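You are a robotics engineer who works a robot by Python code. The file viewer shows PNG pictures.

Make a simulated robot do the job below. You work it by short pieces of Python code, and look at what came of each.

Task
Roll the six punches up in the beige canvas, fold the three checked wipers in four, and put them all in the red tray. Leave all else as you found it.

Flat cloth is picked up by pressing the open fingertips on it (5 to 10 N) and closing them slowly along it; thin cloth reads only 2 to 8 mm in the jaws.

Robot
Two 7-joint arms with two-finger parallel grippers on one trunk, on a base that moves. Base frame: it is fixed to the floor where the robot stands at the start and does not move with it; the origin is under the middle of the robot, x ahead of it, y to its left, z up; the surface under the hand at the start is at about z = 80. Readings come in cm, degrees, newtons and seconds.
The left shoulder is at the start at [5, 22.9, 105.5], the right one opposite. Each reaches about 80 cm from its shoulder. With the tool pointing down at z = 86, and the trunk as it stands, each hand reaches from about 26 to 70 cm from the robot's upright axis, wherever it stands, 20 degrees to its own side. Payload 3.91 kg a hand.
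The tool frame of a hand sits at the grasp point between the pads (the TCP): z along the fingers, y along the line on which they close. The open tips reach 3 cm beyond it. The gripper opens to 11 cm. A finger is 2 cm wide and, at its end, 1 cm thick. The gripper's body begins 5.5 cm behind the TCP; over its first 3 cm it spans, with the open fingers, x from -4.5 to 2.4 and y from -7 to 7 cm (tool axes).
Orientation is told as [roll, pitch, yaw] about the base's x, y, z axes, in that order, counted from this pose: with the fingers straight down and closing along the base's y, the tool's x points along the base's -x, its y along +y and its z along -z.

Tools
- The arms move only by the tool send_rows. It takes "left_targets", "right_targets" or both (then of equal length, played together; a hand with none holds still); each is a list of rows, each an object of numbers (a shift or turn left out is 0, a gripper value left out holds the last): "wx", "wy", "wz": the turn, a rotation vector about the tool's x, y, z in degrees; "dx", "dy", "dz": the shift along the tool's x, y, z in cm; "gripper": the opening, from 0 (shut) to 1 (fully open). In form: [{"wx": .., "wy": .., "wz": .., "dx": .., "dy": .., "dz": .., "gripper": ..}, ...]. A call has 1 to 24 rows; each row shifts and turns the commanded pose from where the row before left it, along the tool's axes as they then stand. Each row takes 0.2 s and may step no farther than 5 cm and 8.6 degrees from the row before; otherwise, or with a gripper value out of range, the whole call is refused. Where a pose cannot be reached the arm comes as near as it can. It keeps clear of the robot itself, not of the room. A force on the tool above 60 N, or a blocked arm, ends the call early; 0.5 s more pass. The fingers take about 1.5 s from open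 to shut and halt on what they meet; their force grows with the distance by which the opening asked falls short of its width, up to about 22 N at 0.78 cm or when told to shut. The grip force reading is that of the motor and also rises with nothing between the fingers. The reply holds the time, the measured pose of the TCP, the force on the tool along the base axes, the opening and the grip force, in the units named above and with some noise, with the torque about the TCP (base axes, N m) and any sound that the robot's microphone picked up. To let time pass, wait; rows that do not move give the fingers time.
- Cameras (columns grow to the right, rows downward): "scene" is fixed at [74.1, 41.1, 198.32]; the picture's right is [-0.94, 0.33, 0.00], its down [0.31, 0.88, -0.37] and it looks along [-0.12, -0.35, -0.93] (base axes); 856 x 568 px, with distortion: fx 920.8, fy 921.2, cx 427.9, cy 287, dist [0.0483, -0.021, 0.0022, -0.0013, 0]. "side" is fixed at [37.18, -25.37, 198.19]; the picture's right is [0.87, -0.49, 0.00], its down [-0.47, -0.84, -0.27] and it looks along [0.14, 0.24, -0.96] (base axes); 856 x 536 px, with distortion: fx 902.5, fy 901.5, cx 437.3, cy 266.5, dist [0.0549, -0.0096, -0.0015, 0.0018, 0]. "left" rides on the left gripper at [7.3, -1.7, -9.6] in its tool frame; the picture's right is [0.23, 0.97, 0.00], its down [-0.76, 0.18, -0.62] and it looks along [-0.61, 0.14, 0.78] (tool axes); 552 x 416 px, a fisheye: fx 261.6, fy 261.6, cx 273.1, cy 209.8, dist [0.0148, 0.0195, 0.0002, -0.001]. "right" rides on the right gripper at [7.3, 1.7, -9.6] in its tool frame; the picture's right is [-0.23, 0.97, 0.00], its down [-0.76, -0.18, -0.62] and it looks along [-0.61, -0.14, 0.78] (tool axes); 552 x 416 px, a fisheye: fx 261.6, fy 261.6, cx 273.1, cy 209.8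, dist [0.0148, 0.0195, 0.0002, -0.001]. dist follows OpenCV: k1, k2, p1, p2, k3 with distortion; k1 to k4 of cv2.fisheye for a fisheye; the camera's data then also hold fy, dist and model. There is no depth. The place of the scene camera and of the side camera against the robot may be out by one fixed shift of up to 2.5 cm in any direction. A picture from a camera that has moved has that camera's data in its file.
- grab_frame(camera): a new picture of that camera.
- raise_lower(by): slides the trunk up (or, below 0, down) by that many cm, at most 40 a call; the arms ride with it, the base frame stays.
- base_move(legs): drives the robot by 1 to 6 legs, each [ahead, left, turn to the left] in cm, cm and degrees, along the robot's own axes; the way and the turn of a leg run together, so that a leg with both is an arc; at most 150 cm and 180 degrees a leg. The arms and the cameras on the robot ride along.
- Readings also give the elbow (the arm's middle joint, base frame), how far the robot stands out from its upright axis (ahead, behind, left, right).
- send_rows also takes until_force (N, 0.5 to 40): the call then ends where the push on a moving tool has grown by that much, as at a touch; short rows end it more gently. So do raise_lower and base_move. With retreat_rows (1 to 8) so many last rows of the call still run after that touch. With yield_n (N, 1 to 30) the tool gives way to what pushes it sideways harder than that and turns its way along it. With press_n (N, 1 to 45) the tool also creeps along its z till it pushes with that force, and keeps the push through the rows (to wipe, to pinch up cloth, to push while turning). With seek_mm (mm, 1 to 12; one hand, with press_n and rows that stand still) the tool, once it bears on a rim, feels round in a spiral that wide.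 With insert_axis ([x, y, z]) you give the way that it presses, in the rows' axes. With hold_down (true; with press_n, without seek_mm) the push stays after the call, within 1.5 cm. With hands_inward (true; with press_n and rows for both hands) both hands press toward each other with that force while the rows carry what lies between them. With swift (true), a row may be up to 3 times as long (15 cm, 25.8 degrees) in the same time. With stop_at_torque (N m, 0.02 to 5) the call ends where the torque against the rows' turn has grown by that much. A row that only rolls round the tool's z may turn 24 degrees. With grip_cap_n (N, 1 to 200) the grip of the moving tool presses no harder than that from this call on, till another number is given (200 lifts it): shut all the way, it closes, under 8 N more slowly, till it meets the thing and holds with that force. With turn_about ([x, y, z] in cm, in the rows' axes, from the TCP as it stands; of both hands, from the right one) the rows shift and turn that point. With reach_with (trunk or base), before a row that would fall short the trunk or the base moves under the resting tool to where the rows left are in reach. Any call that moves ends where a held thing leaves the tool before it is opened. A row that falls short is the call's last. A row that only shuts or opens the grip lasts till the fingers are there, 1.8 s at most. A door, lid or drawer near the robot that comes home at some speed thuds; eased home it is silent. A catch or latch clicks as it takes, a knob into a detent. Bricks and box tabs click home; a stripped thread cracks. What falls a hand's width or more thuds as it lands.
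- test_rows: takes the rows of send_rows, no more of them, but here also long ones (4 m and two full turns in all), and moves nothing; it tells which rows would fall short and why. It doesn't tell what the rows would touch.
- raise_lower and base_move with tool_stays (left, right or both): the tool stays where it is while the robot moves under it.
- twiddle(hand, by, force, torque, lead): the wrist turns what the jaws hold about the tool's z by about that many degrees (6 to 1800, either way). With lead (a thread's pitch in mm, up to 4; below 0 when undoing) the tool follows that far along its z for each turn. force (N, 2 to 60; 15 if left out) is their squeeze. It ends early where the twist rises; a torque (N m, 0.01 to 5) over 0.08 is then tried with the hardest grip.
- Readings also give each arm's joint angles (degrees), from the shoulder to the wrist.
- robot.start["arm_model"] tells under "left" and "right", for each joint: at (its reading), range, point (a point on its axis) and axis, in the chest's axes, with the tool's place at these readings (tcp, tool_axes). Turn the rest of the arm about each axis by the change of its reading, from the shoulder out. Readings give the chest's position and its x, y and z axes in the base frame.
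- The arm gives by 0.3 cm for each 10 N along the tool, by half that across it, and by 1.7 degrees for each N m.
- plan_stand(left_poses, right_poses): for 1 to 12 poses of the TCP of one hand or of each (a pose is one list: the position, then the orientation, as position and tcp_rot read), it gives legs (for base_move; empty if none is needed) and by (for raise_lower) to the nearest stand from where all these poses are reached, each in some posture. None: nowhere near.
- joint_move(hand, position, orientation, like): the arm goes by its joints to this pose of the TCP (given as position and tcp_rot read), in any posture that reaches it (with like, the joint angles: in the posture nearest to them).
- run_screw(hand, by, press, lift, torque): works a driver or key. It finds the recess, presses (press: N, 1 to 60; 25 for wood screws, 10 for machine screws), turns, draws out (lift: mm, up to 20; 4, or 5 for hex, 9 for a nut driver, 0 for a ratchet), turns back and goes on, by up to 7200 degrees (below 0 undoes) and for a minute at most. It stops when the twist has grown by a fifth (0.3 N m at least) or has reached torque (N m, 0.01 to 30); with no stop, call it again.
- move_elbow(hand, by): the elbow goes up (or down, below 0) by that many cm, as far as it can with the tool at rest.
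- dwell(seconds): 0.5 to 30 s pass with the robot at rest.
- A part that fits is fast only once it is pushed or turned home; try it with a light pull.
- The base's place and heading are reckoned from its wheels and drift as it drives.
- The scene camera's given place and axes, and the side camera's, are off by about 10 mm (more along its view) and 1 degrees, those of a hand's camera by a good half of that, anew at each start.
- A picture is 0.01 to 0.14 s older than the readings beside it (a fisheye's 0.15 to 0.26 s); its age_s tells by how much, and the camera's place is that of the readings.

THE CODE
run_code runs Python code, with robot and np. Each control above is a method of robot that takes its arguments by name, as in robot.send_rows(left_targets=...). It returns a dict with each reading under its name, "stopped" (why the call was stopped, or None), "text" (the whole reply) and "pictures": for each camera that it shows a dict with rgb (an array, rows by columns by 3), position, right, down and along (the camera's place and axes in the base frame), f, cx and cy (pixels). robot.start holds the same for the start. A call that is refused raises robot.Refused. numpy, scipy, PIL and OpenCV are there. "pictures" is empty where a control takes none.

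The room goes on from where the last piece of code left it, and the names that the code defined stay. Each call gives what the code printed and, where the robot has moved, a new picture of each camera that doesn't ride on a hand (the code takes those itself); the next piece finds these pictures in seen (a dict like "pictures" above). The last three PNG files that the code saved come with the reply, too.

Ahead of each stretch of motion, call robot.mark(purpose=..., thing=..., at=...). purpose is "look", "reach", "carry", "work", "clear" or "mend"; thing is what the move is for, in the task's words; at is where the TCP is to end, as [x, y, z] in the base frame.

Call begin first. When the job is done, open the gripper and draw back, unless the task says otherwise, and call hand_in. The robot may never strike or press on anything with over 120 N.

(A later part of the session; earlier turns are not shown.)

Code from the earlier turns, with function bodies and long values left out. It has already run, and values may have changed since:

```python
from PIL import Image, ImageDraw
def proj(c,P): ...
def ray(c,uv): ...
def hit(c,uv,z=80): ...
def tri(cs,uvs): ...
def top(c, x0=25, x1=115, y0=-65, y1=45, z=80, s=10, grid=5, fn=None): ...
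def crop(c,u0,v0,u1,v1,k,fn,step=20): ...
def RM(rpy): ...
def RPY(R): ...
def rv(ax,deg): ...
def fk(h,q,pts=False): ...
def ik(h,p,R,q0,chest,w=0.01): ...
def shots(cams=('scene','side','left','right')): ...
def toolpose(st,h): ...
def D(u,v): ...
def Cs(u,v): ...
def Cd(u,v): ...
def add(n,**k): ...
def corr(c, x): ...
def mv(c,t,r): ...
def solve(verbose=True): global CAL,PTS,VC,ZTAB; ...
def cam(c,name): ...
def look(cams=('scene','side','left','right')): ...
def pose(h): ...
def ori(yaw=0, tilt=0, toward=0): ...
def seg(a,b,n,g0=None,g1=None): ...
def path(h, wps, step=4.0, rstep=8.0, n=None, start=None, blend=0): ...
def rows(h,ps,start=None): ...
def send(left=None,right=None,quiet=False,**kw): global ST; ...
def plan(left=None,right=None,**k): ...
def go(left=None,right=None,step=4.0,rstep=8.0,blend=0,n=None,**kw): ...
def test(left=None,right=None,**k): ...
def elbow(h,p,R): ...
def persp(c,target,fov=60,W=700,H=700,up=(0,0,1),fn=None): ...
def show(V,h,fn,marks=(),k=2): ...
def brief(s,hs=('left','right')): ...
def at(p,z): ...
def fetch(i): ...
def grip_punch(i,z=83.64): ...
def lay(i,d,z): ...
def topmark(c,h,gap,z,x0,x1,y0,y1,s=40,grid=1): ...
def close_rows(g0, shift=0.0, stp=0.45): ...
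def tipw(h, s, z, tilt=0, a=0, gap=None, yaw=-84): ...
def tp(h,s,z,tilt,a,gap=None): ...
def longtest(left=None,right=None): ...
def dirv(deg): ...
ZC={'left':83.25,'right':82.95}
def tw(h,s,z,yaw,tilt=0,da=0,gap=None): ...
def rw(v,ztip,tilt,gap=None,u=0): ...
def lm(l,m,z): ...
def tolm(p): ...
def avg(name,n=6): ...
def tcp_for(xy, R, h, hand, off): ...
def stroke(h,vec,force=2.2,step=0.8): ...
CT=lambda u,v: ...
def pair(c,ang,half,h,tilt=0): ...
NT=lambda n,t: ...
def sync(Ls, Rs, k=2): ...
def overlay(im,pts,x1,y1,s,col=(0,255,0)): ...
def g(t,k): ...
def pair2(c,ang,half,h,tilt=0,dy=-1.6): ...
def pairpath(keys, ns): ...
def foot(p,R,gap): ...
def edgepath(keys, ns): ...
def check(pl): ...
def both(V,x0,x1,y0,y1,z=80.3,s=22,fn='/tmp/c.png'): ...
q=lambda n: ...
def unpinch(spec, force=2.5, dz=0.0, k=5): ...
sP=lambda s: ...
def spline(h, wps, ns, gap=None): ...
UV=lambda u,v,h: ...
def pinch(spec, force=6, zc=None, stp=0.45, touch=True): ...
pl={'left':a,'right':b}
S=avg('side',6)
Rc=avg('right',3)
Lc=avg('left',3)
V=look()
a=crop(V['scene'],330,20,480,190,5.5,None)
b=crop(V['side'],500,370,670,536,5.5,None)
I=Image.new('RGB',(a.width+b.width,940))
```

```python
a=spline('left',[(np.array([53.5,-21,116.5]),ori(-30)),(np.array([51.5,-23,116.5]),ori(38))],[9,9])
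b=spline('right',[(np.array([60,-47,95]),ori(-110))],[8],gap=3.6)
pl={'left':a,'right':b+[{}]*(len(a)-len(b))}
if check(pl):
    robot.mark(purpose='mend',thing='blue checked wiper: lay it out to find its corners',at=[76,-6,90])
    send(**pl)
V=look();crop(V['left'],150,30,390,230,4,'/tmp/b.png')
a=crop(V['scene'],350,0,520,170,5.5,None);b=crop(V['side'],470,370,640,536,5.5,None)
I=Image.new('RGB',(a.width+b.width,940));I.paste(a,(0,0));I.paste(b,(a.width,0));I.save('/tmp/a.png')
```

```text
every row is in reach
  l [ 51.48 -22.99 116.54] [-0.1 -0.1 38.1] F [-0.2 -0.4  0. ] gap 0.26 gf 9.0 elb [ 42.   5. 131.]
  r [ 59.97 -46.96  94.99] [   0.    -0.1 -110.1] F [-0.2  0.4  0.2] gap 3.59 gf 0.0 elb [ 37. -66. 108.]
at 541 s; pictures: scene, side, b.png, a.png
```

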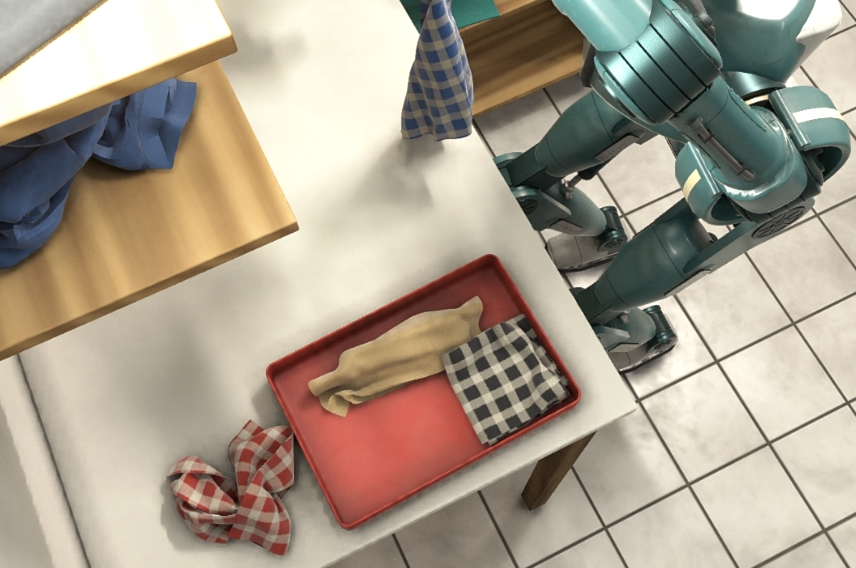

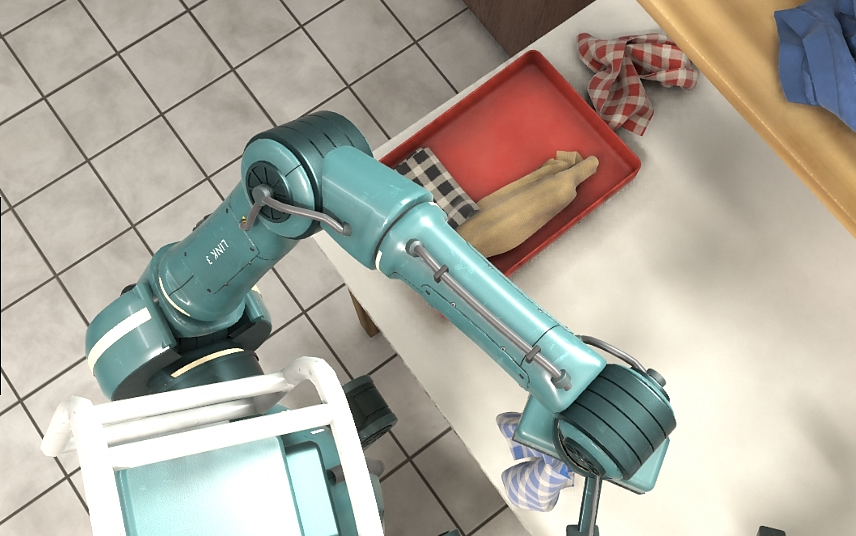

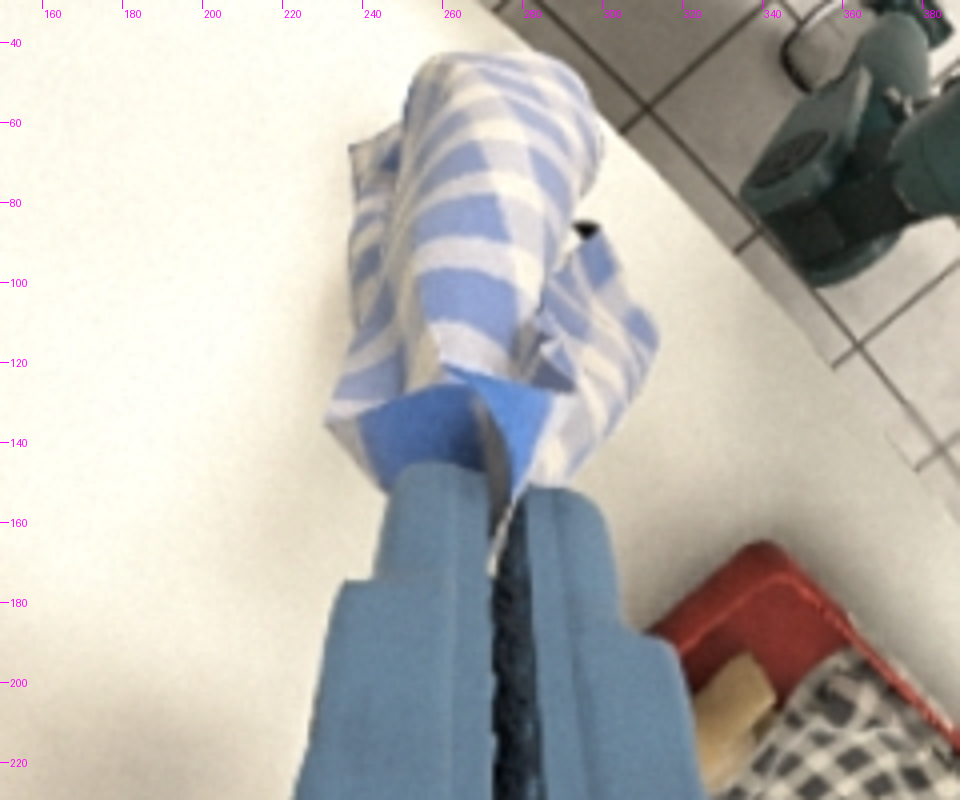

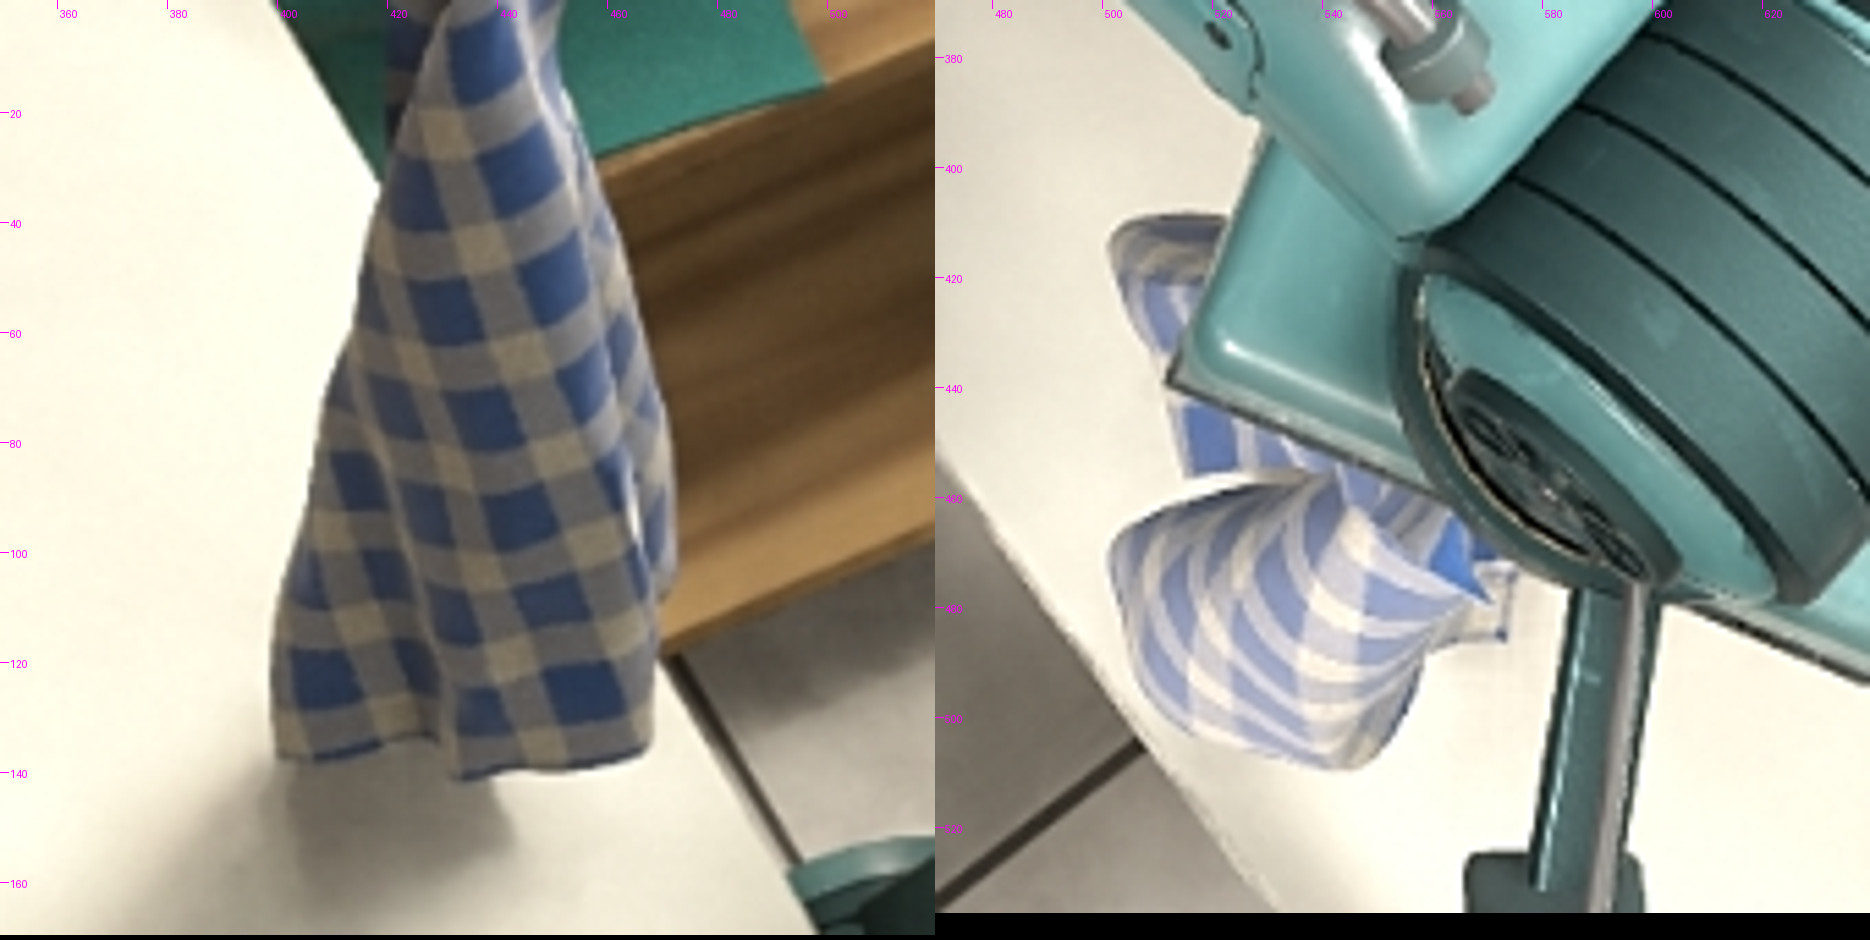

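```python
R=ori(36)
a=spline('left',[(np.array([57,-20,111]),R),(np.array([66,-14.5,101]),R),(np.array([77,-7.5,89]),R)],[3,4,6])
if check({'left':a}): send(left=a)
V=look();show(V,'left','/tmp/b.png');both(V,46,82,-36,4,s=21)
```

```text
every row is in reach
  l [76.86 -7.4  88.8 ] [ 0.3  0.3 36. ] F [-0.5 -0.3  0.4] gap 0.26 gf 8.8 elb [ 54.  11. 114.]
at 544 s; pictures: scene, side, b.png, c.png
```

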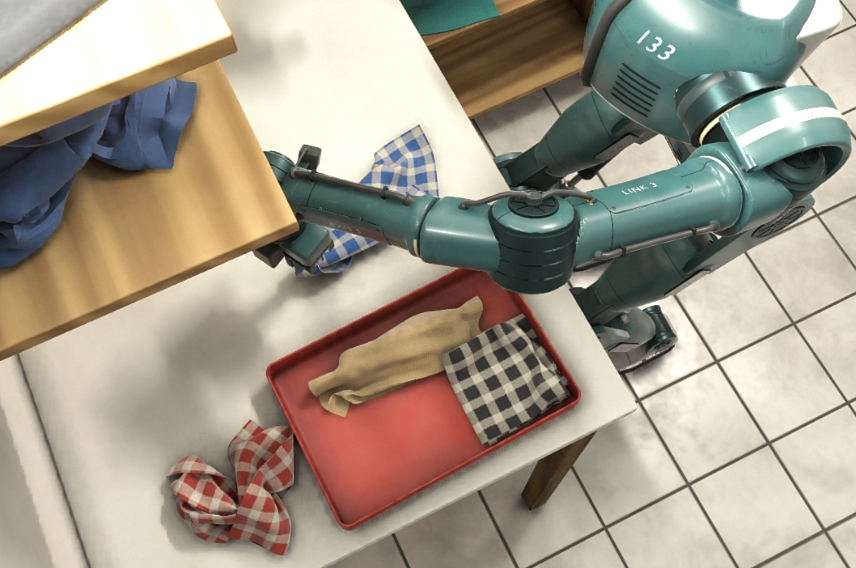

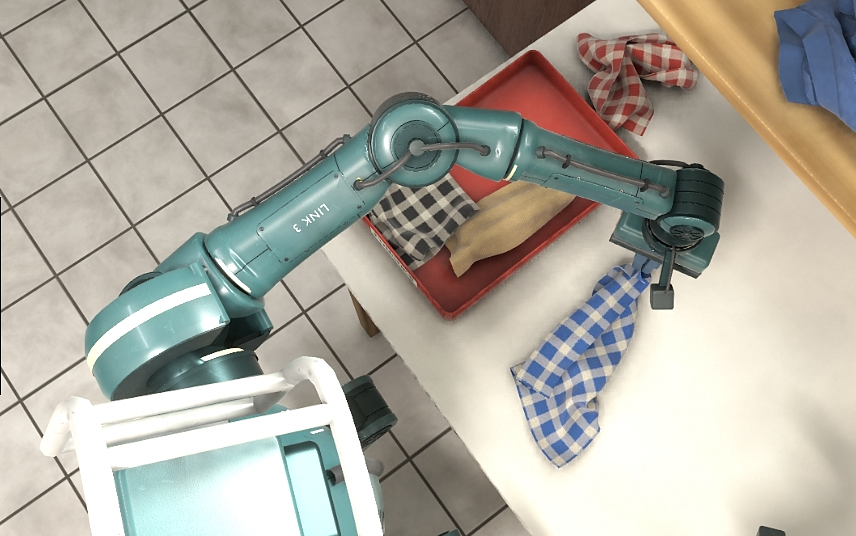

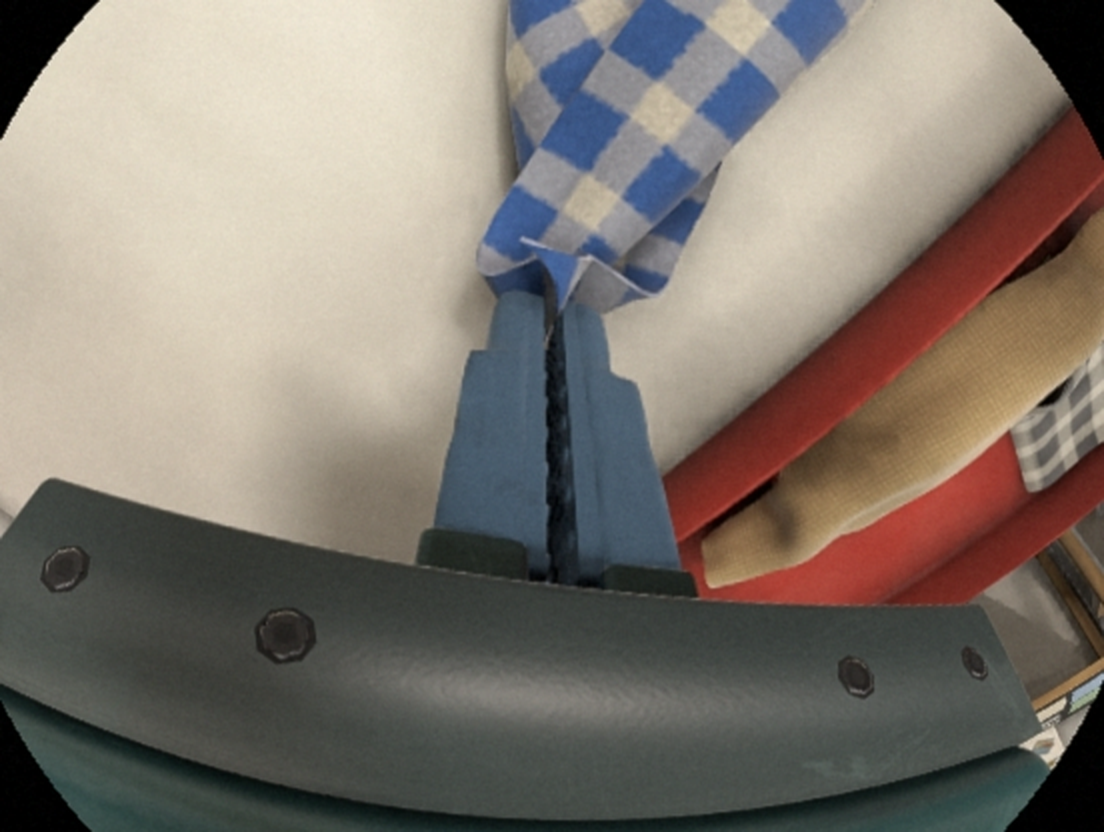

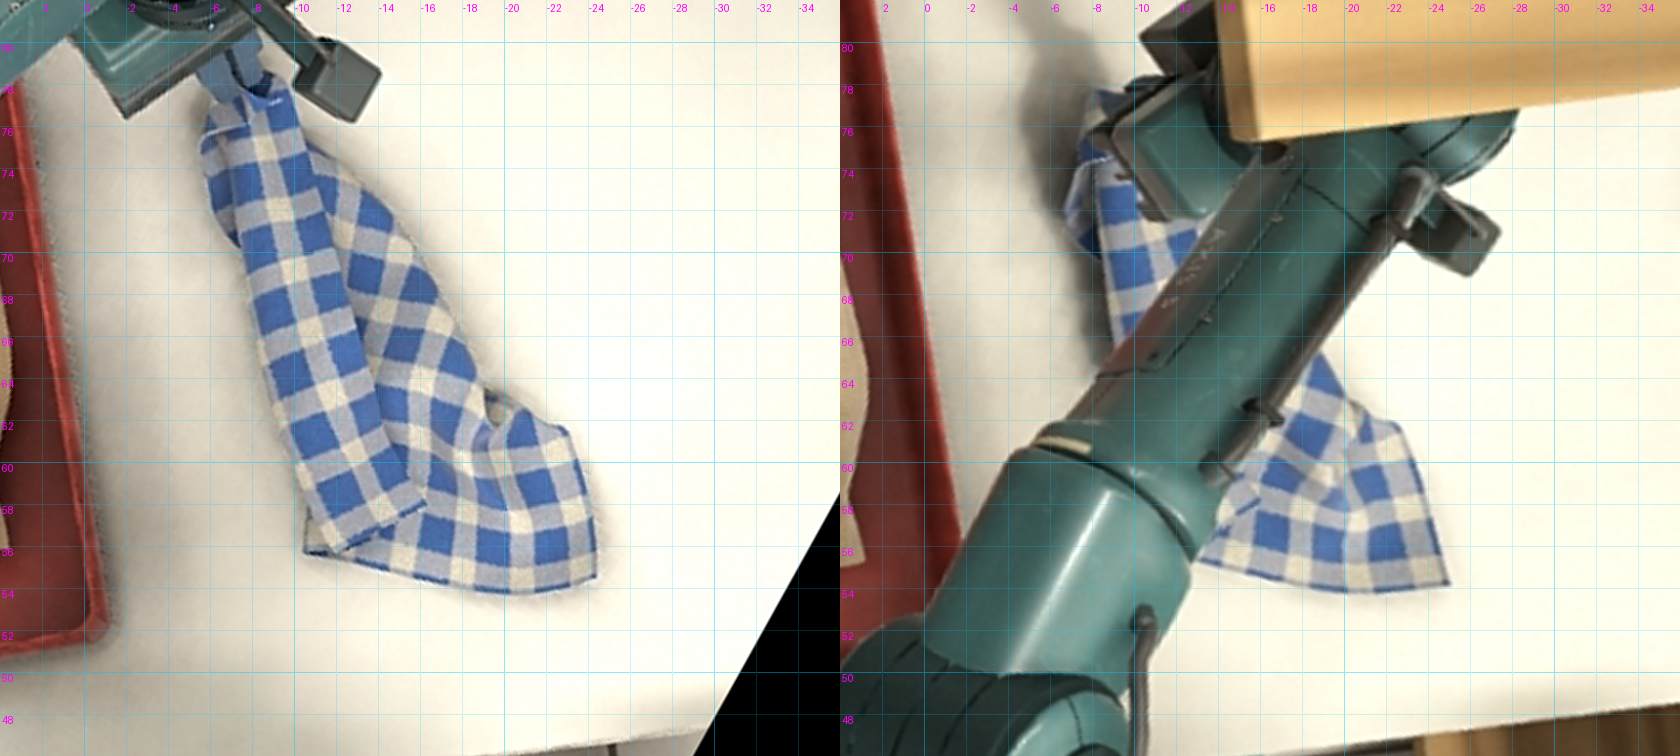

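```python
pl_,Rl=pose('left')
robot.mark(purpose='clear',thing='blue checked wiper',at=[76,-4,93])
go(left=[(np.array([78.5,-6.8,85.0]),Rl)],step=2,quiet=True)
send(left=[{'gripper':3.0/11},{}],quiet=True)
Bq=np.array([57.9,-16.2]);cQ=Bq+3.0*dirv(68)[:2];RQ=ori(-112)
robot.mark(purpose='reach',thing='corner of the blue checked wiper',at=[float(cQ[0]),float(cQ[1]),83.3])
a=spline('left',[(np.array([78.3,-6.3,89.5]),Rl),(np.array([72,3,94.0]),ori(45))],[3,6],gap=3.5)
b=spline('right',[(at(cQ+[0,-6],91.5),RQ),(at(cQ+[0,-0.8],87.8),RQ)],[8,4],gap=3.4)
pl={'left':a+[{}]*(len(b)-len(a)),'right':b}
if check(pl): send(**pl)
Rc=avg('right',3);show({'r':Rc},'r','/tmp/b.png');S=avg('side',3)
b=overlay(top(Rc,x0=50,x1=68,y0=-26,y1=-6,z=80.6,s=45,grid=1),foot(at(cQ,83.4),RQ,3.4),68,-6,45,(255,0,0))
Image.fromarray(b).save('/tmp/a.png')
```

```text
every row is in reach
  l [72.08  2.99 94.05] [-0.2 -0.1 45.1] F [-0.4 -0.2  0.2] gap 3.44 gf 0.1 elb [ 49.  21. 119.]
  r [ 58.99 -14.2   87.8 ] [   0.1    0.2 -112.1] F [-0.2  0.2  0.1] gap 3.29 gf 0.1 elb [ 54. -44. 109.]
at 553 s; pictures: scene, side, b.png, a.png
```

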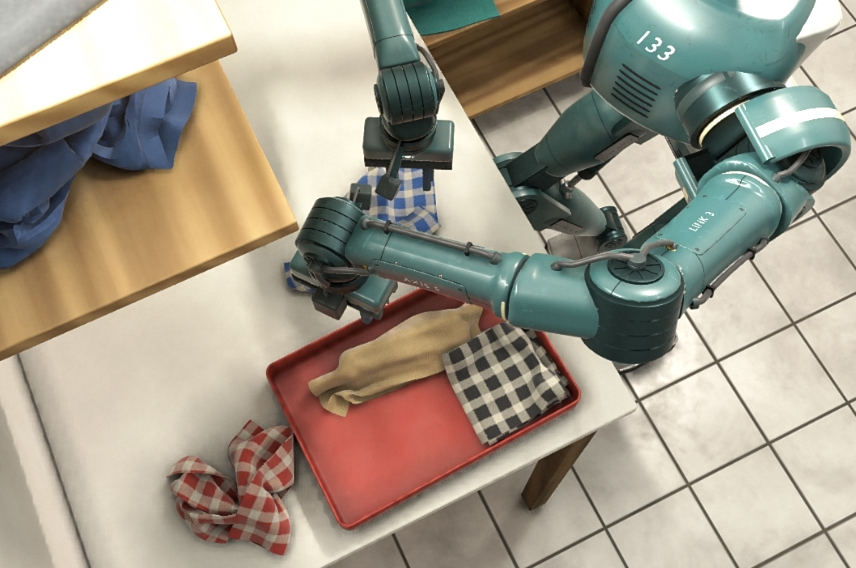

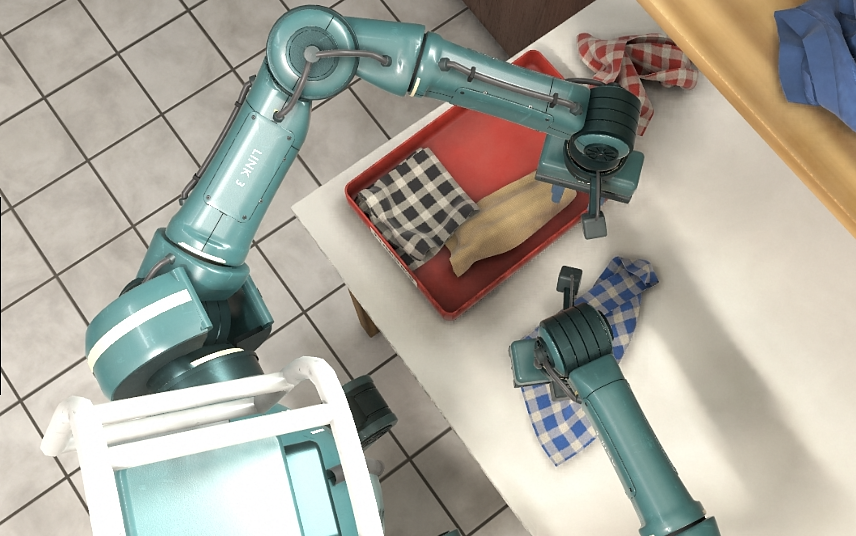

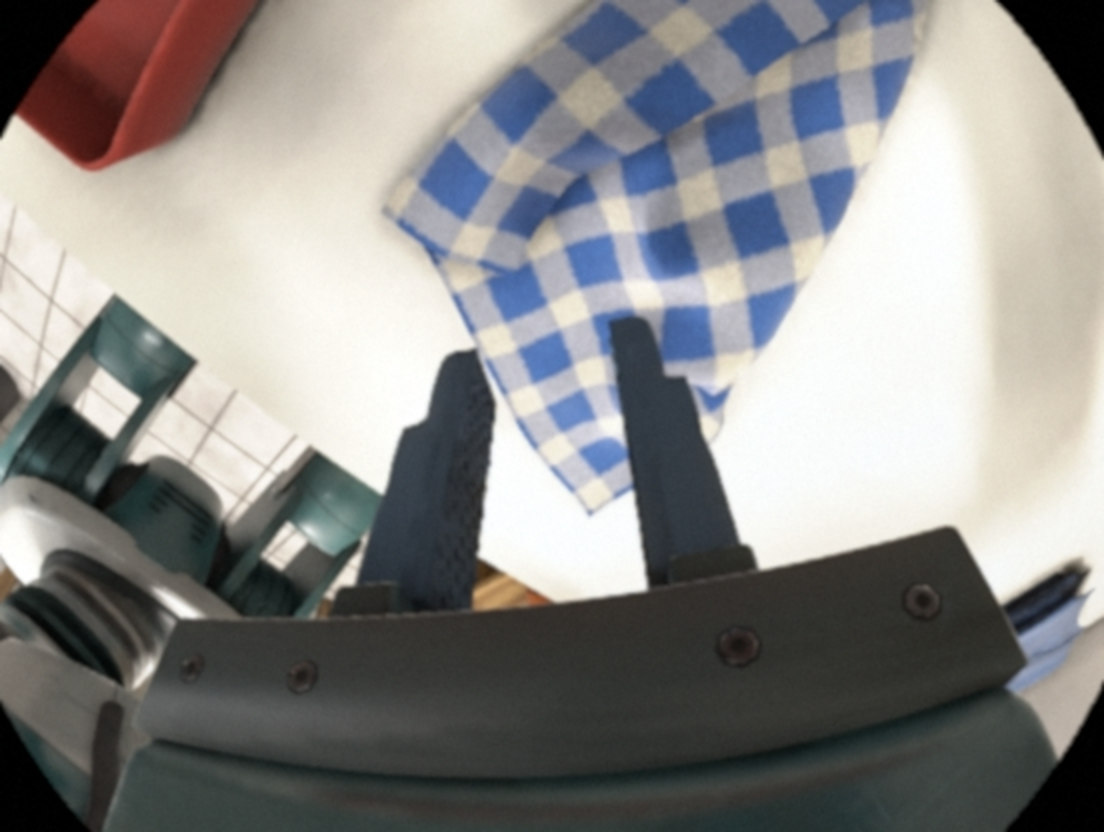

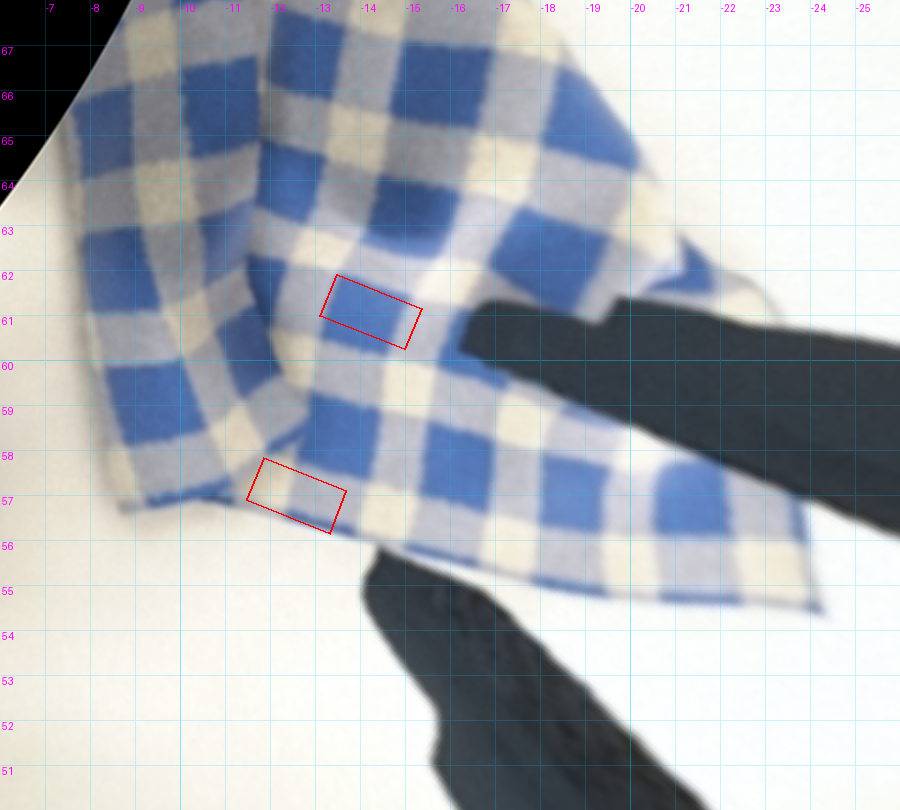

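```python
RS=ori(-182);cS=np.array([58.9,-13.3]);dS=dirv(88)
robot.mark(purpose='work',thing='blue checked wiper: open the folded hem',at=[59.1,-8.6,83.0])
a=spline('right',[(at(cS,85.3),RS)],[9],gap=1.3);send(right=a,quiet=True)
go(right=[(at(cS,83.25),RS)],step=0.8,until_force=4,quiet=True)
send(right=[{},{}],press_n=4.5,quiet=True)
d=pose('right')[1].T@dS
gs=np.linspace(1.3,10.6,14)
send(right=[{'gripper':float(b/11),'dx':float(d[0]*(b-a)/2),'dy':float(d[1]*(b-a)/2)} for a,b in zip(gs[:-1],gs[1:])]+[{}],press_n=4.5)
p,R=pose('right')
go(right=[(p+[0,-0.3,4.5],R)],step=2.3,quiet=True)
Rc=avg('right',3);show({'r':Rc},'r','/tmp/b.png');V=look();both(V,46,82,-36,4,s=21)
```

```text
r [59.03 -8.66 82.98] [ -0.2   0.1 177.8] F [ 0.  -1.3  5.7] gap 10.54 gf 0.0 elb [ 55. -38. 106.]
at 562 s; pictures: scene, side, b.png, c.png
```

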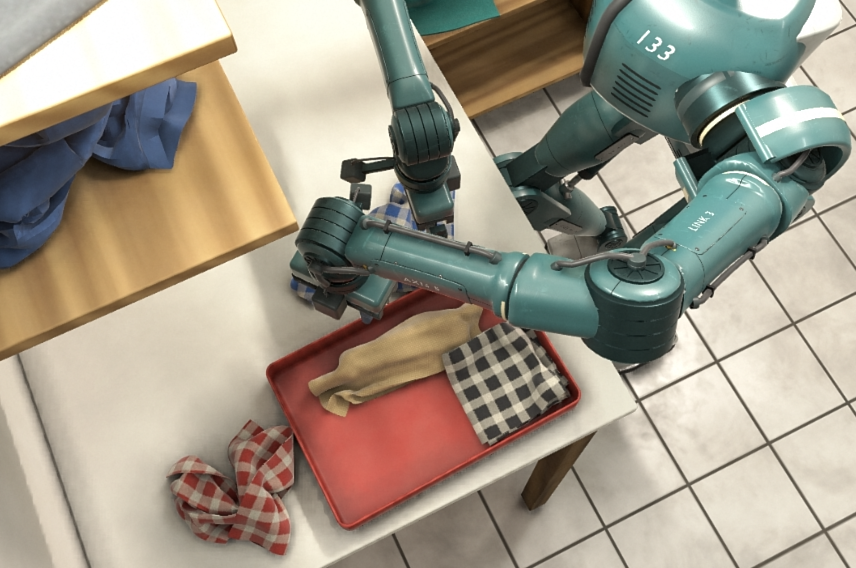

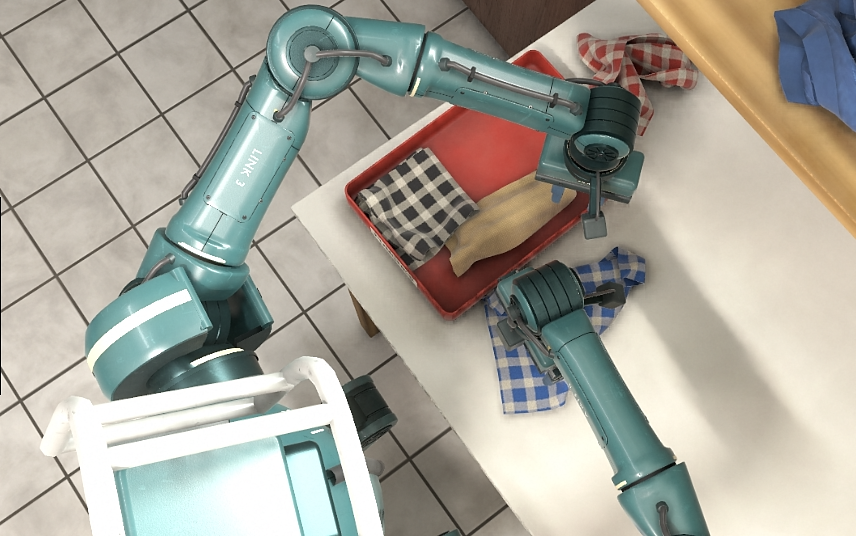

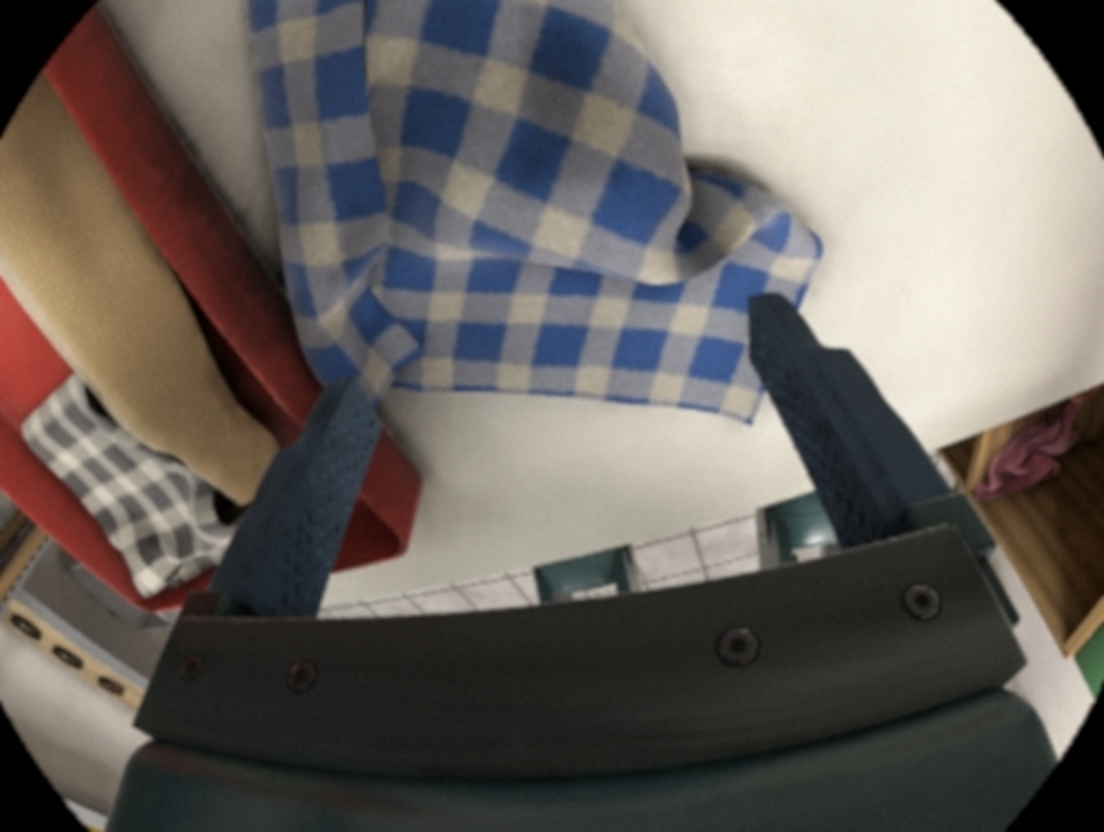

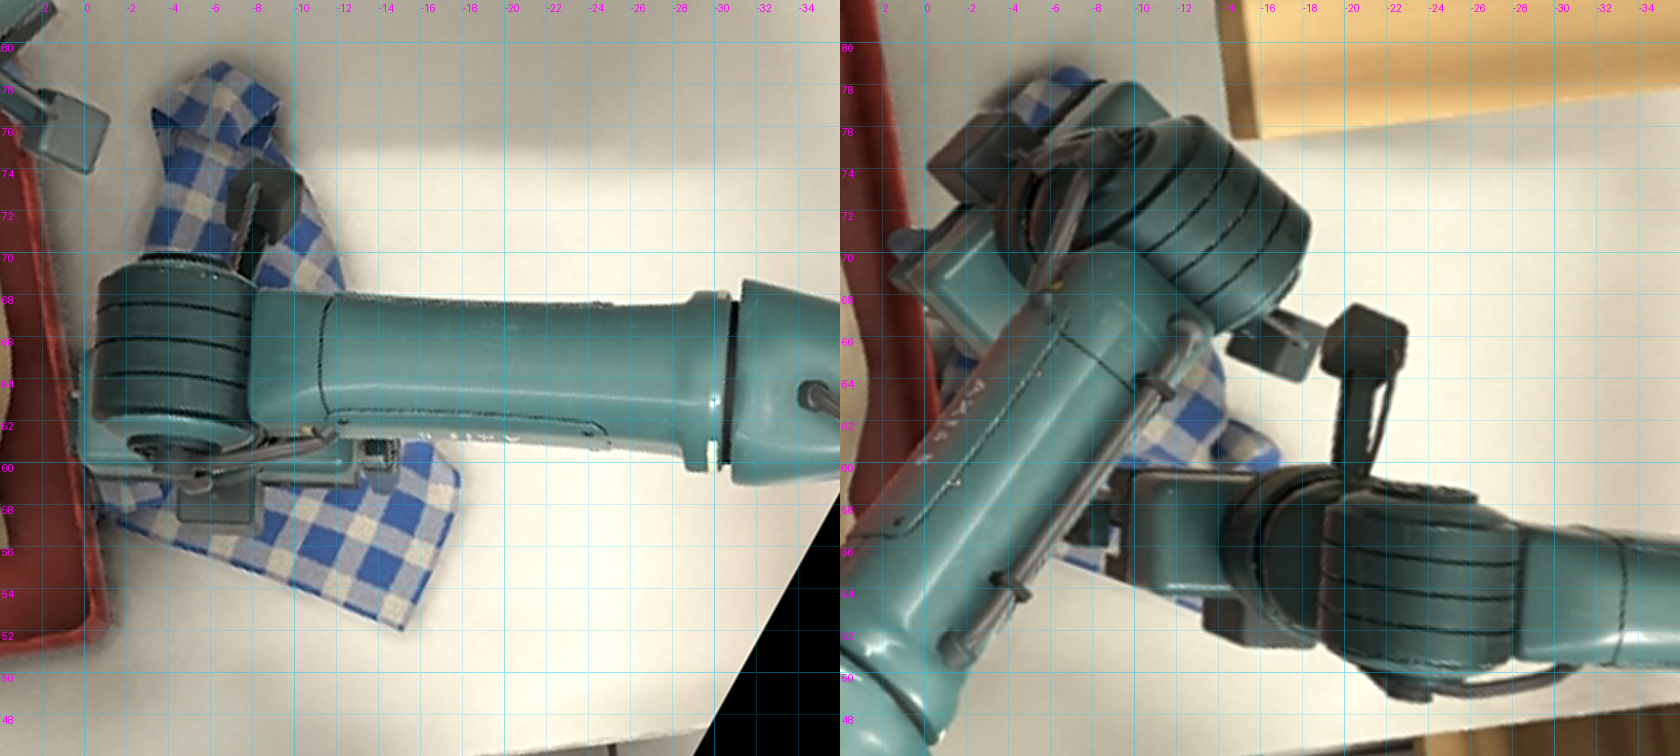

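```python
Dq=hit(Rc,[(751/2,423/2)],79.9)[0][:2];print(Dq)
Dq=(Dq+np.array([52.15,-15.2]))/2
cD=Dq+3.3*dirv(25)[:2];RD=ori(-155)
robot.mark(purpose='mend',thing='corner of the blue checked wiper',at=[float(cD[0]),float(cD[1]),82.9])
b=spline('right',[(at(cD,85.2),RD)],[7],gap=3.6)
a=spline('left',[(np.array([66,12,95.0]),ori(-10))],[7])
pl={'left':a,'right':b}
if check(pl): send(**pl,quiet=True)
Rc=avg('right',3)
b=overlay(top(Rc,x0=48,x1=64,y0=-22,y1=-4,z=79.9,s=45,grid=1),foot(at(cD,82.9),RD,3.6),64,-4,45,(255,0,0))
Image.fromarray(b).save('/tmp/a.png')
```

```text
[ 51.5  -15.63]
every row is in reach
at 564 s; pictures: scene, side, a.png
```

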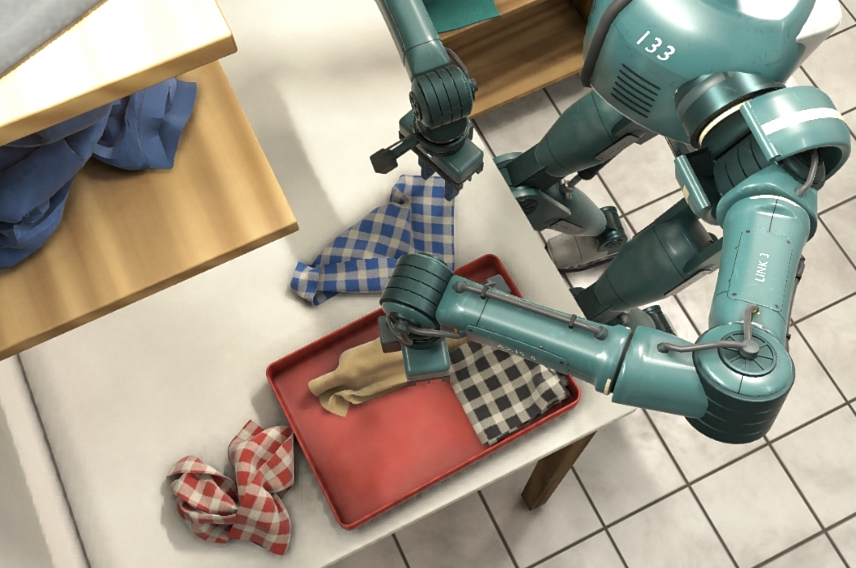

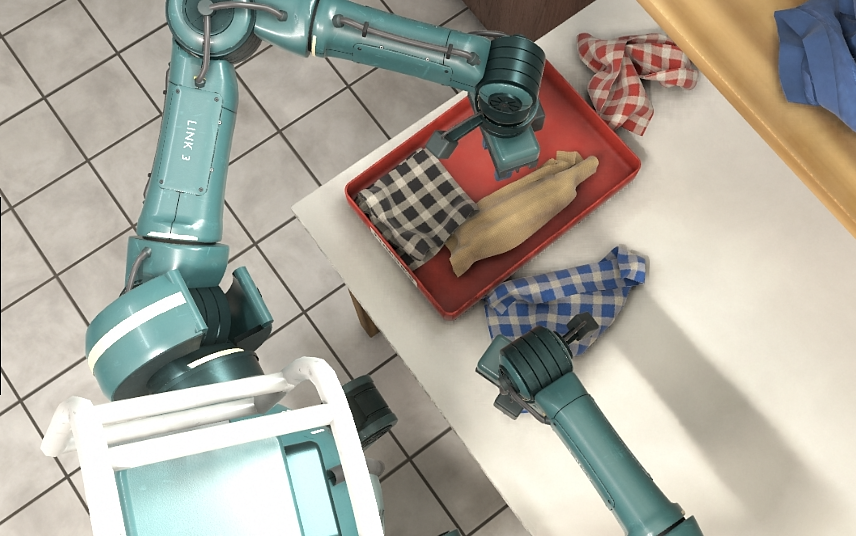

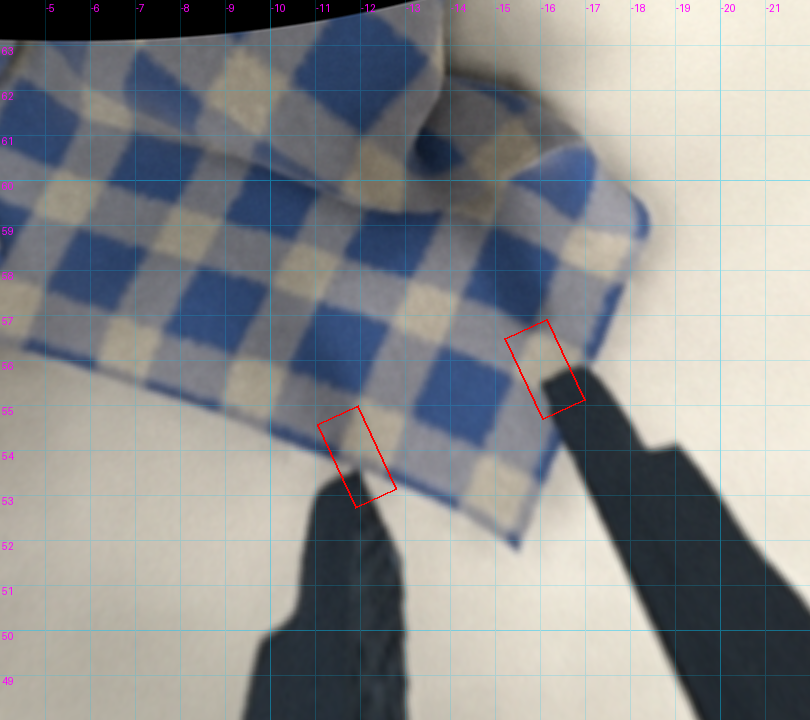

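```python
V=look()
both(V,44,104,-40,32,80.3,12,'a.png')
from PIL import Image
Image.fromarray(V['right']['rgb']).resize((1104,832)).save('b.png')
print(cD,RD,ZC)
```

```text
[ 54.82 -14.02] [[ 0.91  0.42  0.  ]
 [ 0.42 -0.91  0.  ]
 [ 0.    0.   -1.  ]] {'left': 83.35, 'right': 82.95}
at 564 s; pictures: a.png, b.png
```

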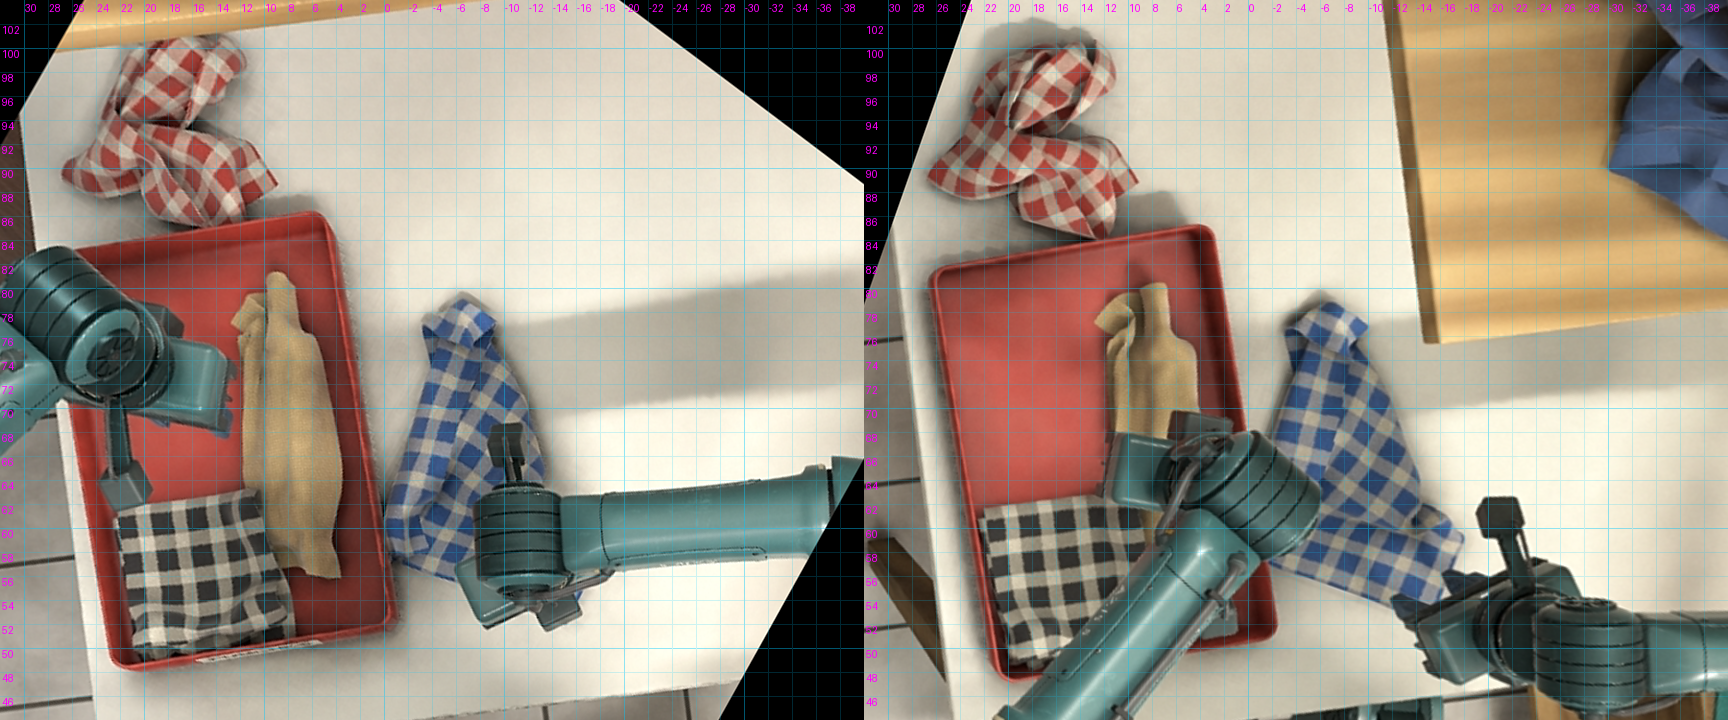

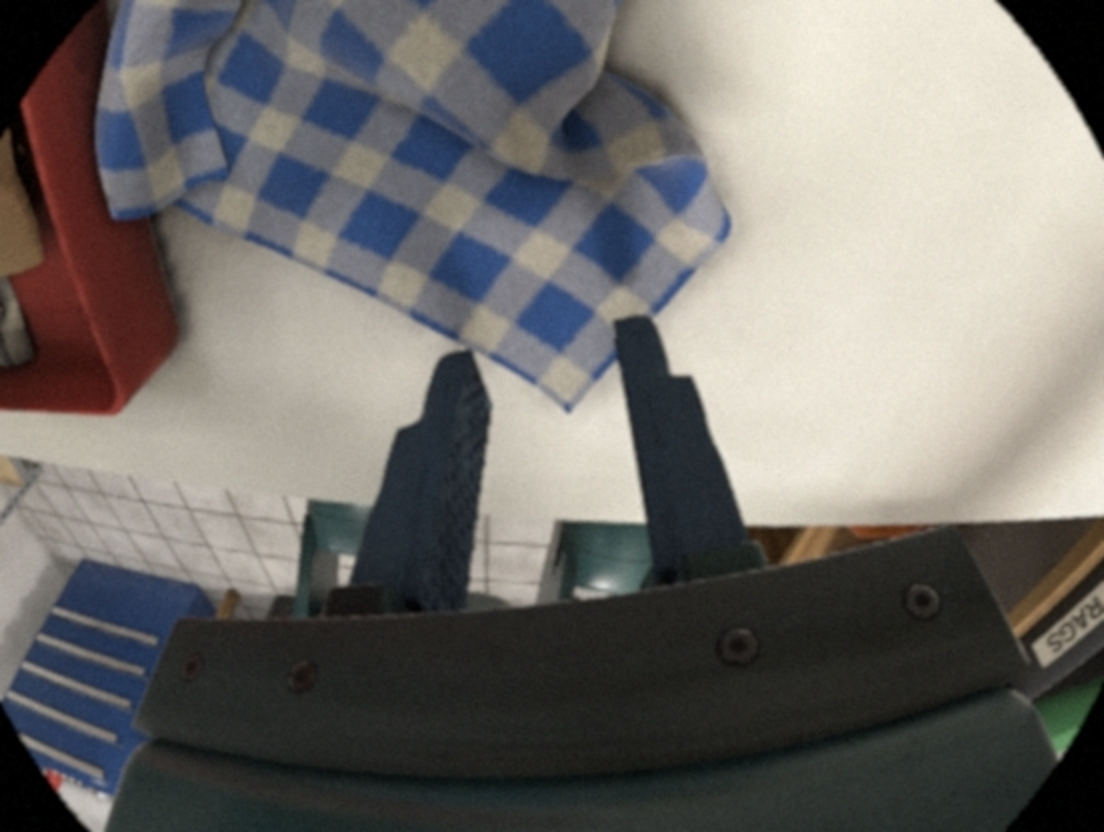

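```python
cD2=cD+np.array([0.2,-0.2])
im=top(V['right'],x0=48,x1=66,y0=-22,y1=2,z=80.1,s=45,grid=2)
im=overlay(im,foot(at(cD2,83),RD,3.55),66,2,45)
Image.fromarray(im).save('a.png')
```

```text
at 564 s; pictures: a.png
```

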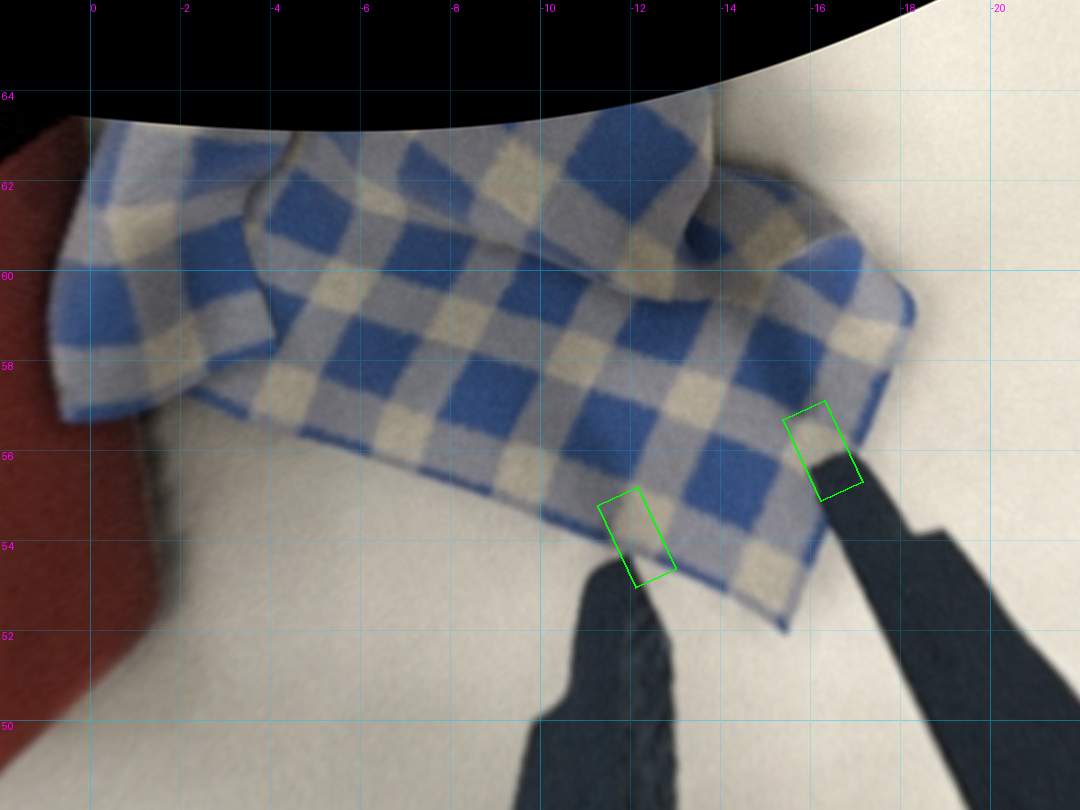

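```python
cD2=np.array([55.0,-14.1])
robot.mark(purpose='reach',thing='blue checked wiper, corner',at=[55.0,-14.1,83.0])
pinch({'right':(cD2,RD,3.55,(0,0,0))},force=7)
V=look(('right',));show(V,'right','a.png')
```

```text
r [ 54.99 -14.05  82.94] [  -0.1    0.1 -155. ] F [0.2 1.  6.8] gap 0.41 gf 2.9 elb [ 54. -44. 106.]
at 574 s; pictures: scene, side, a.png
```

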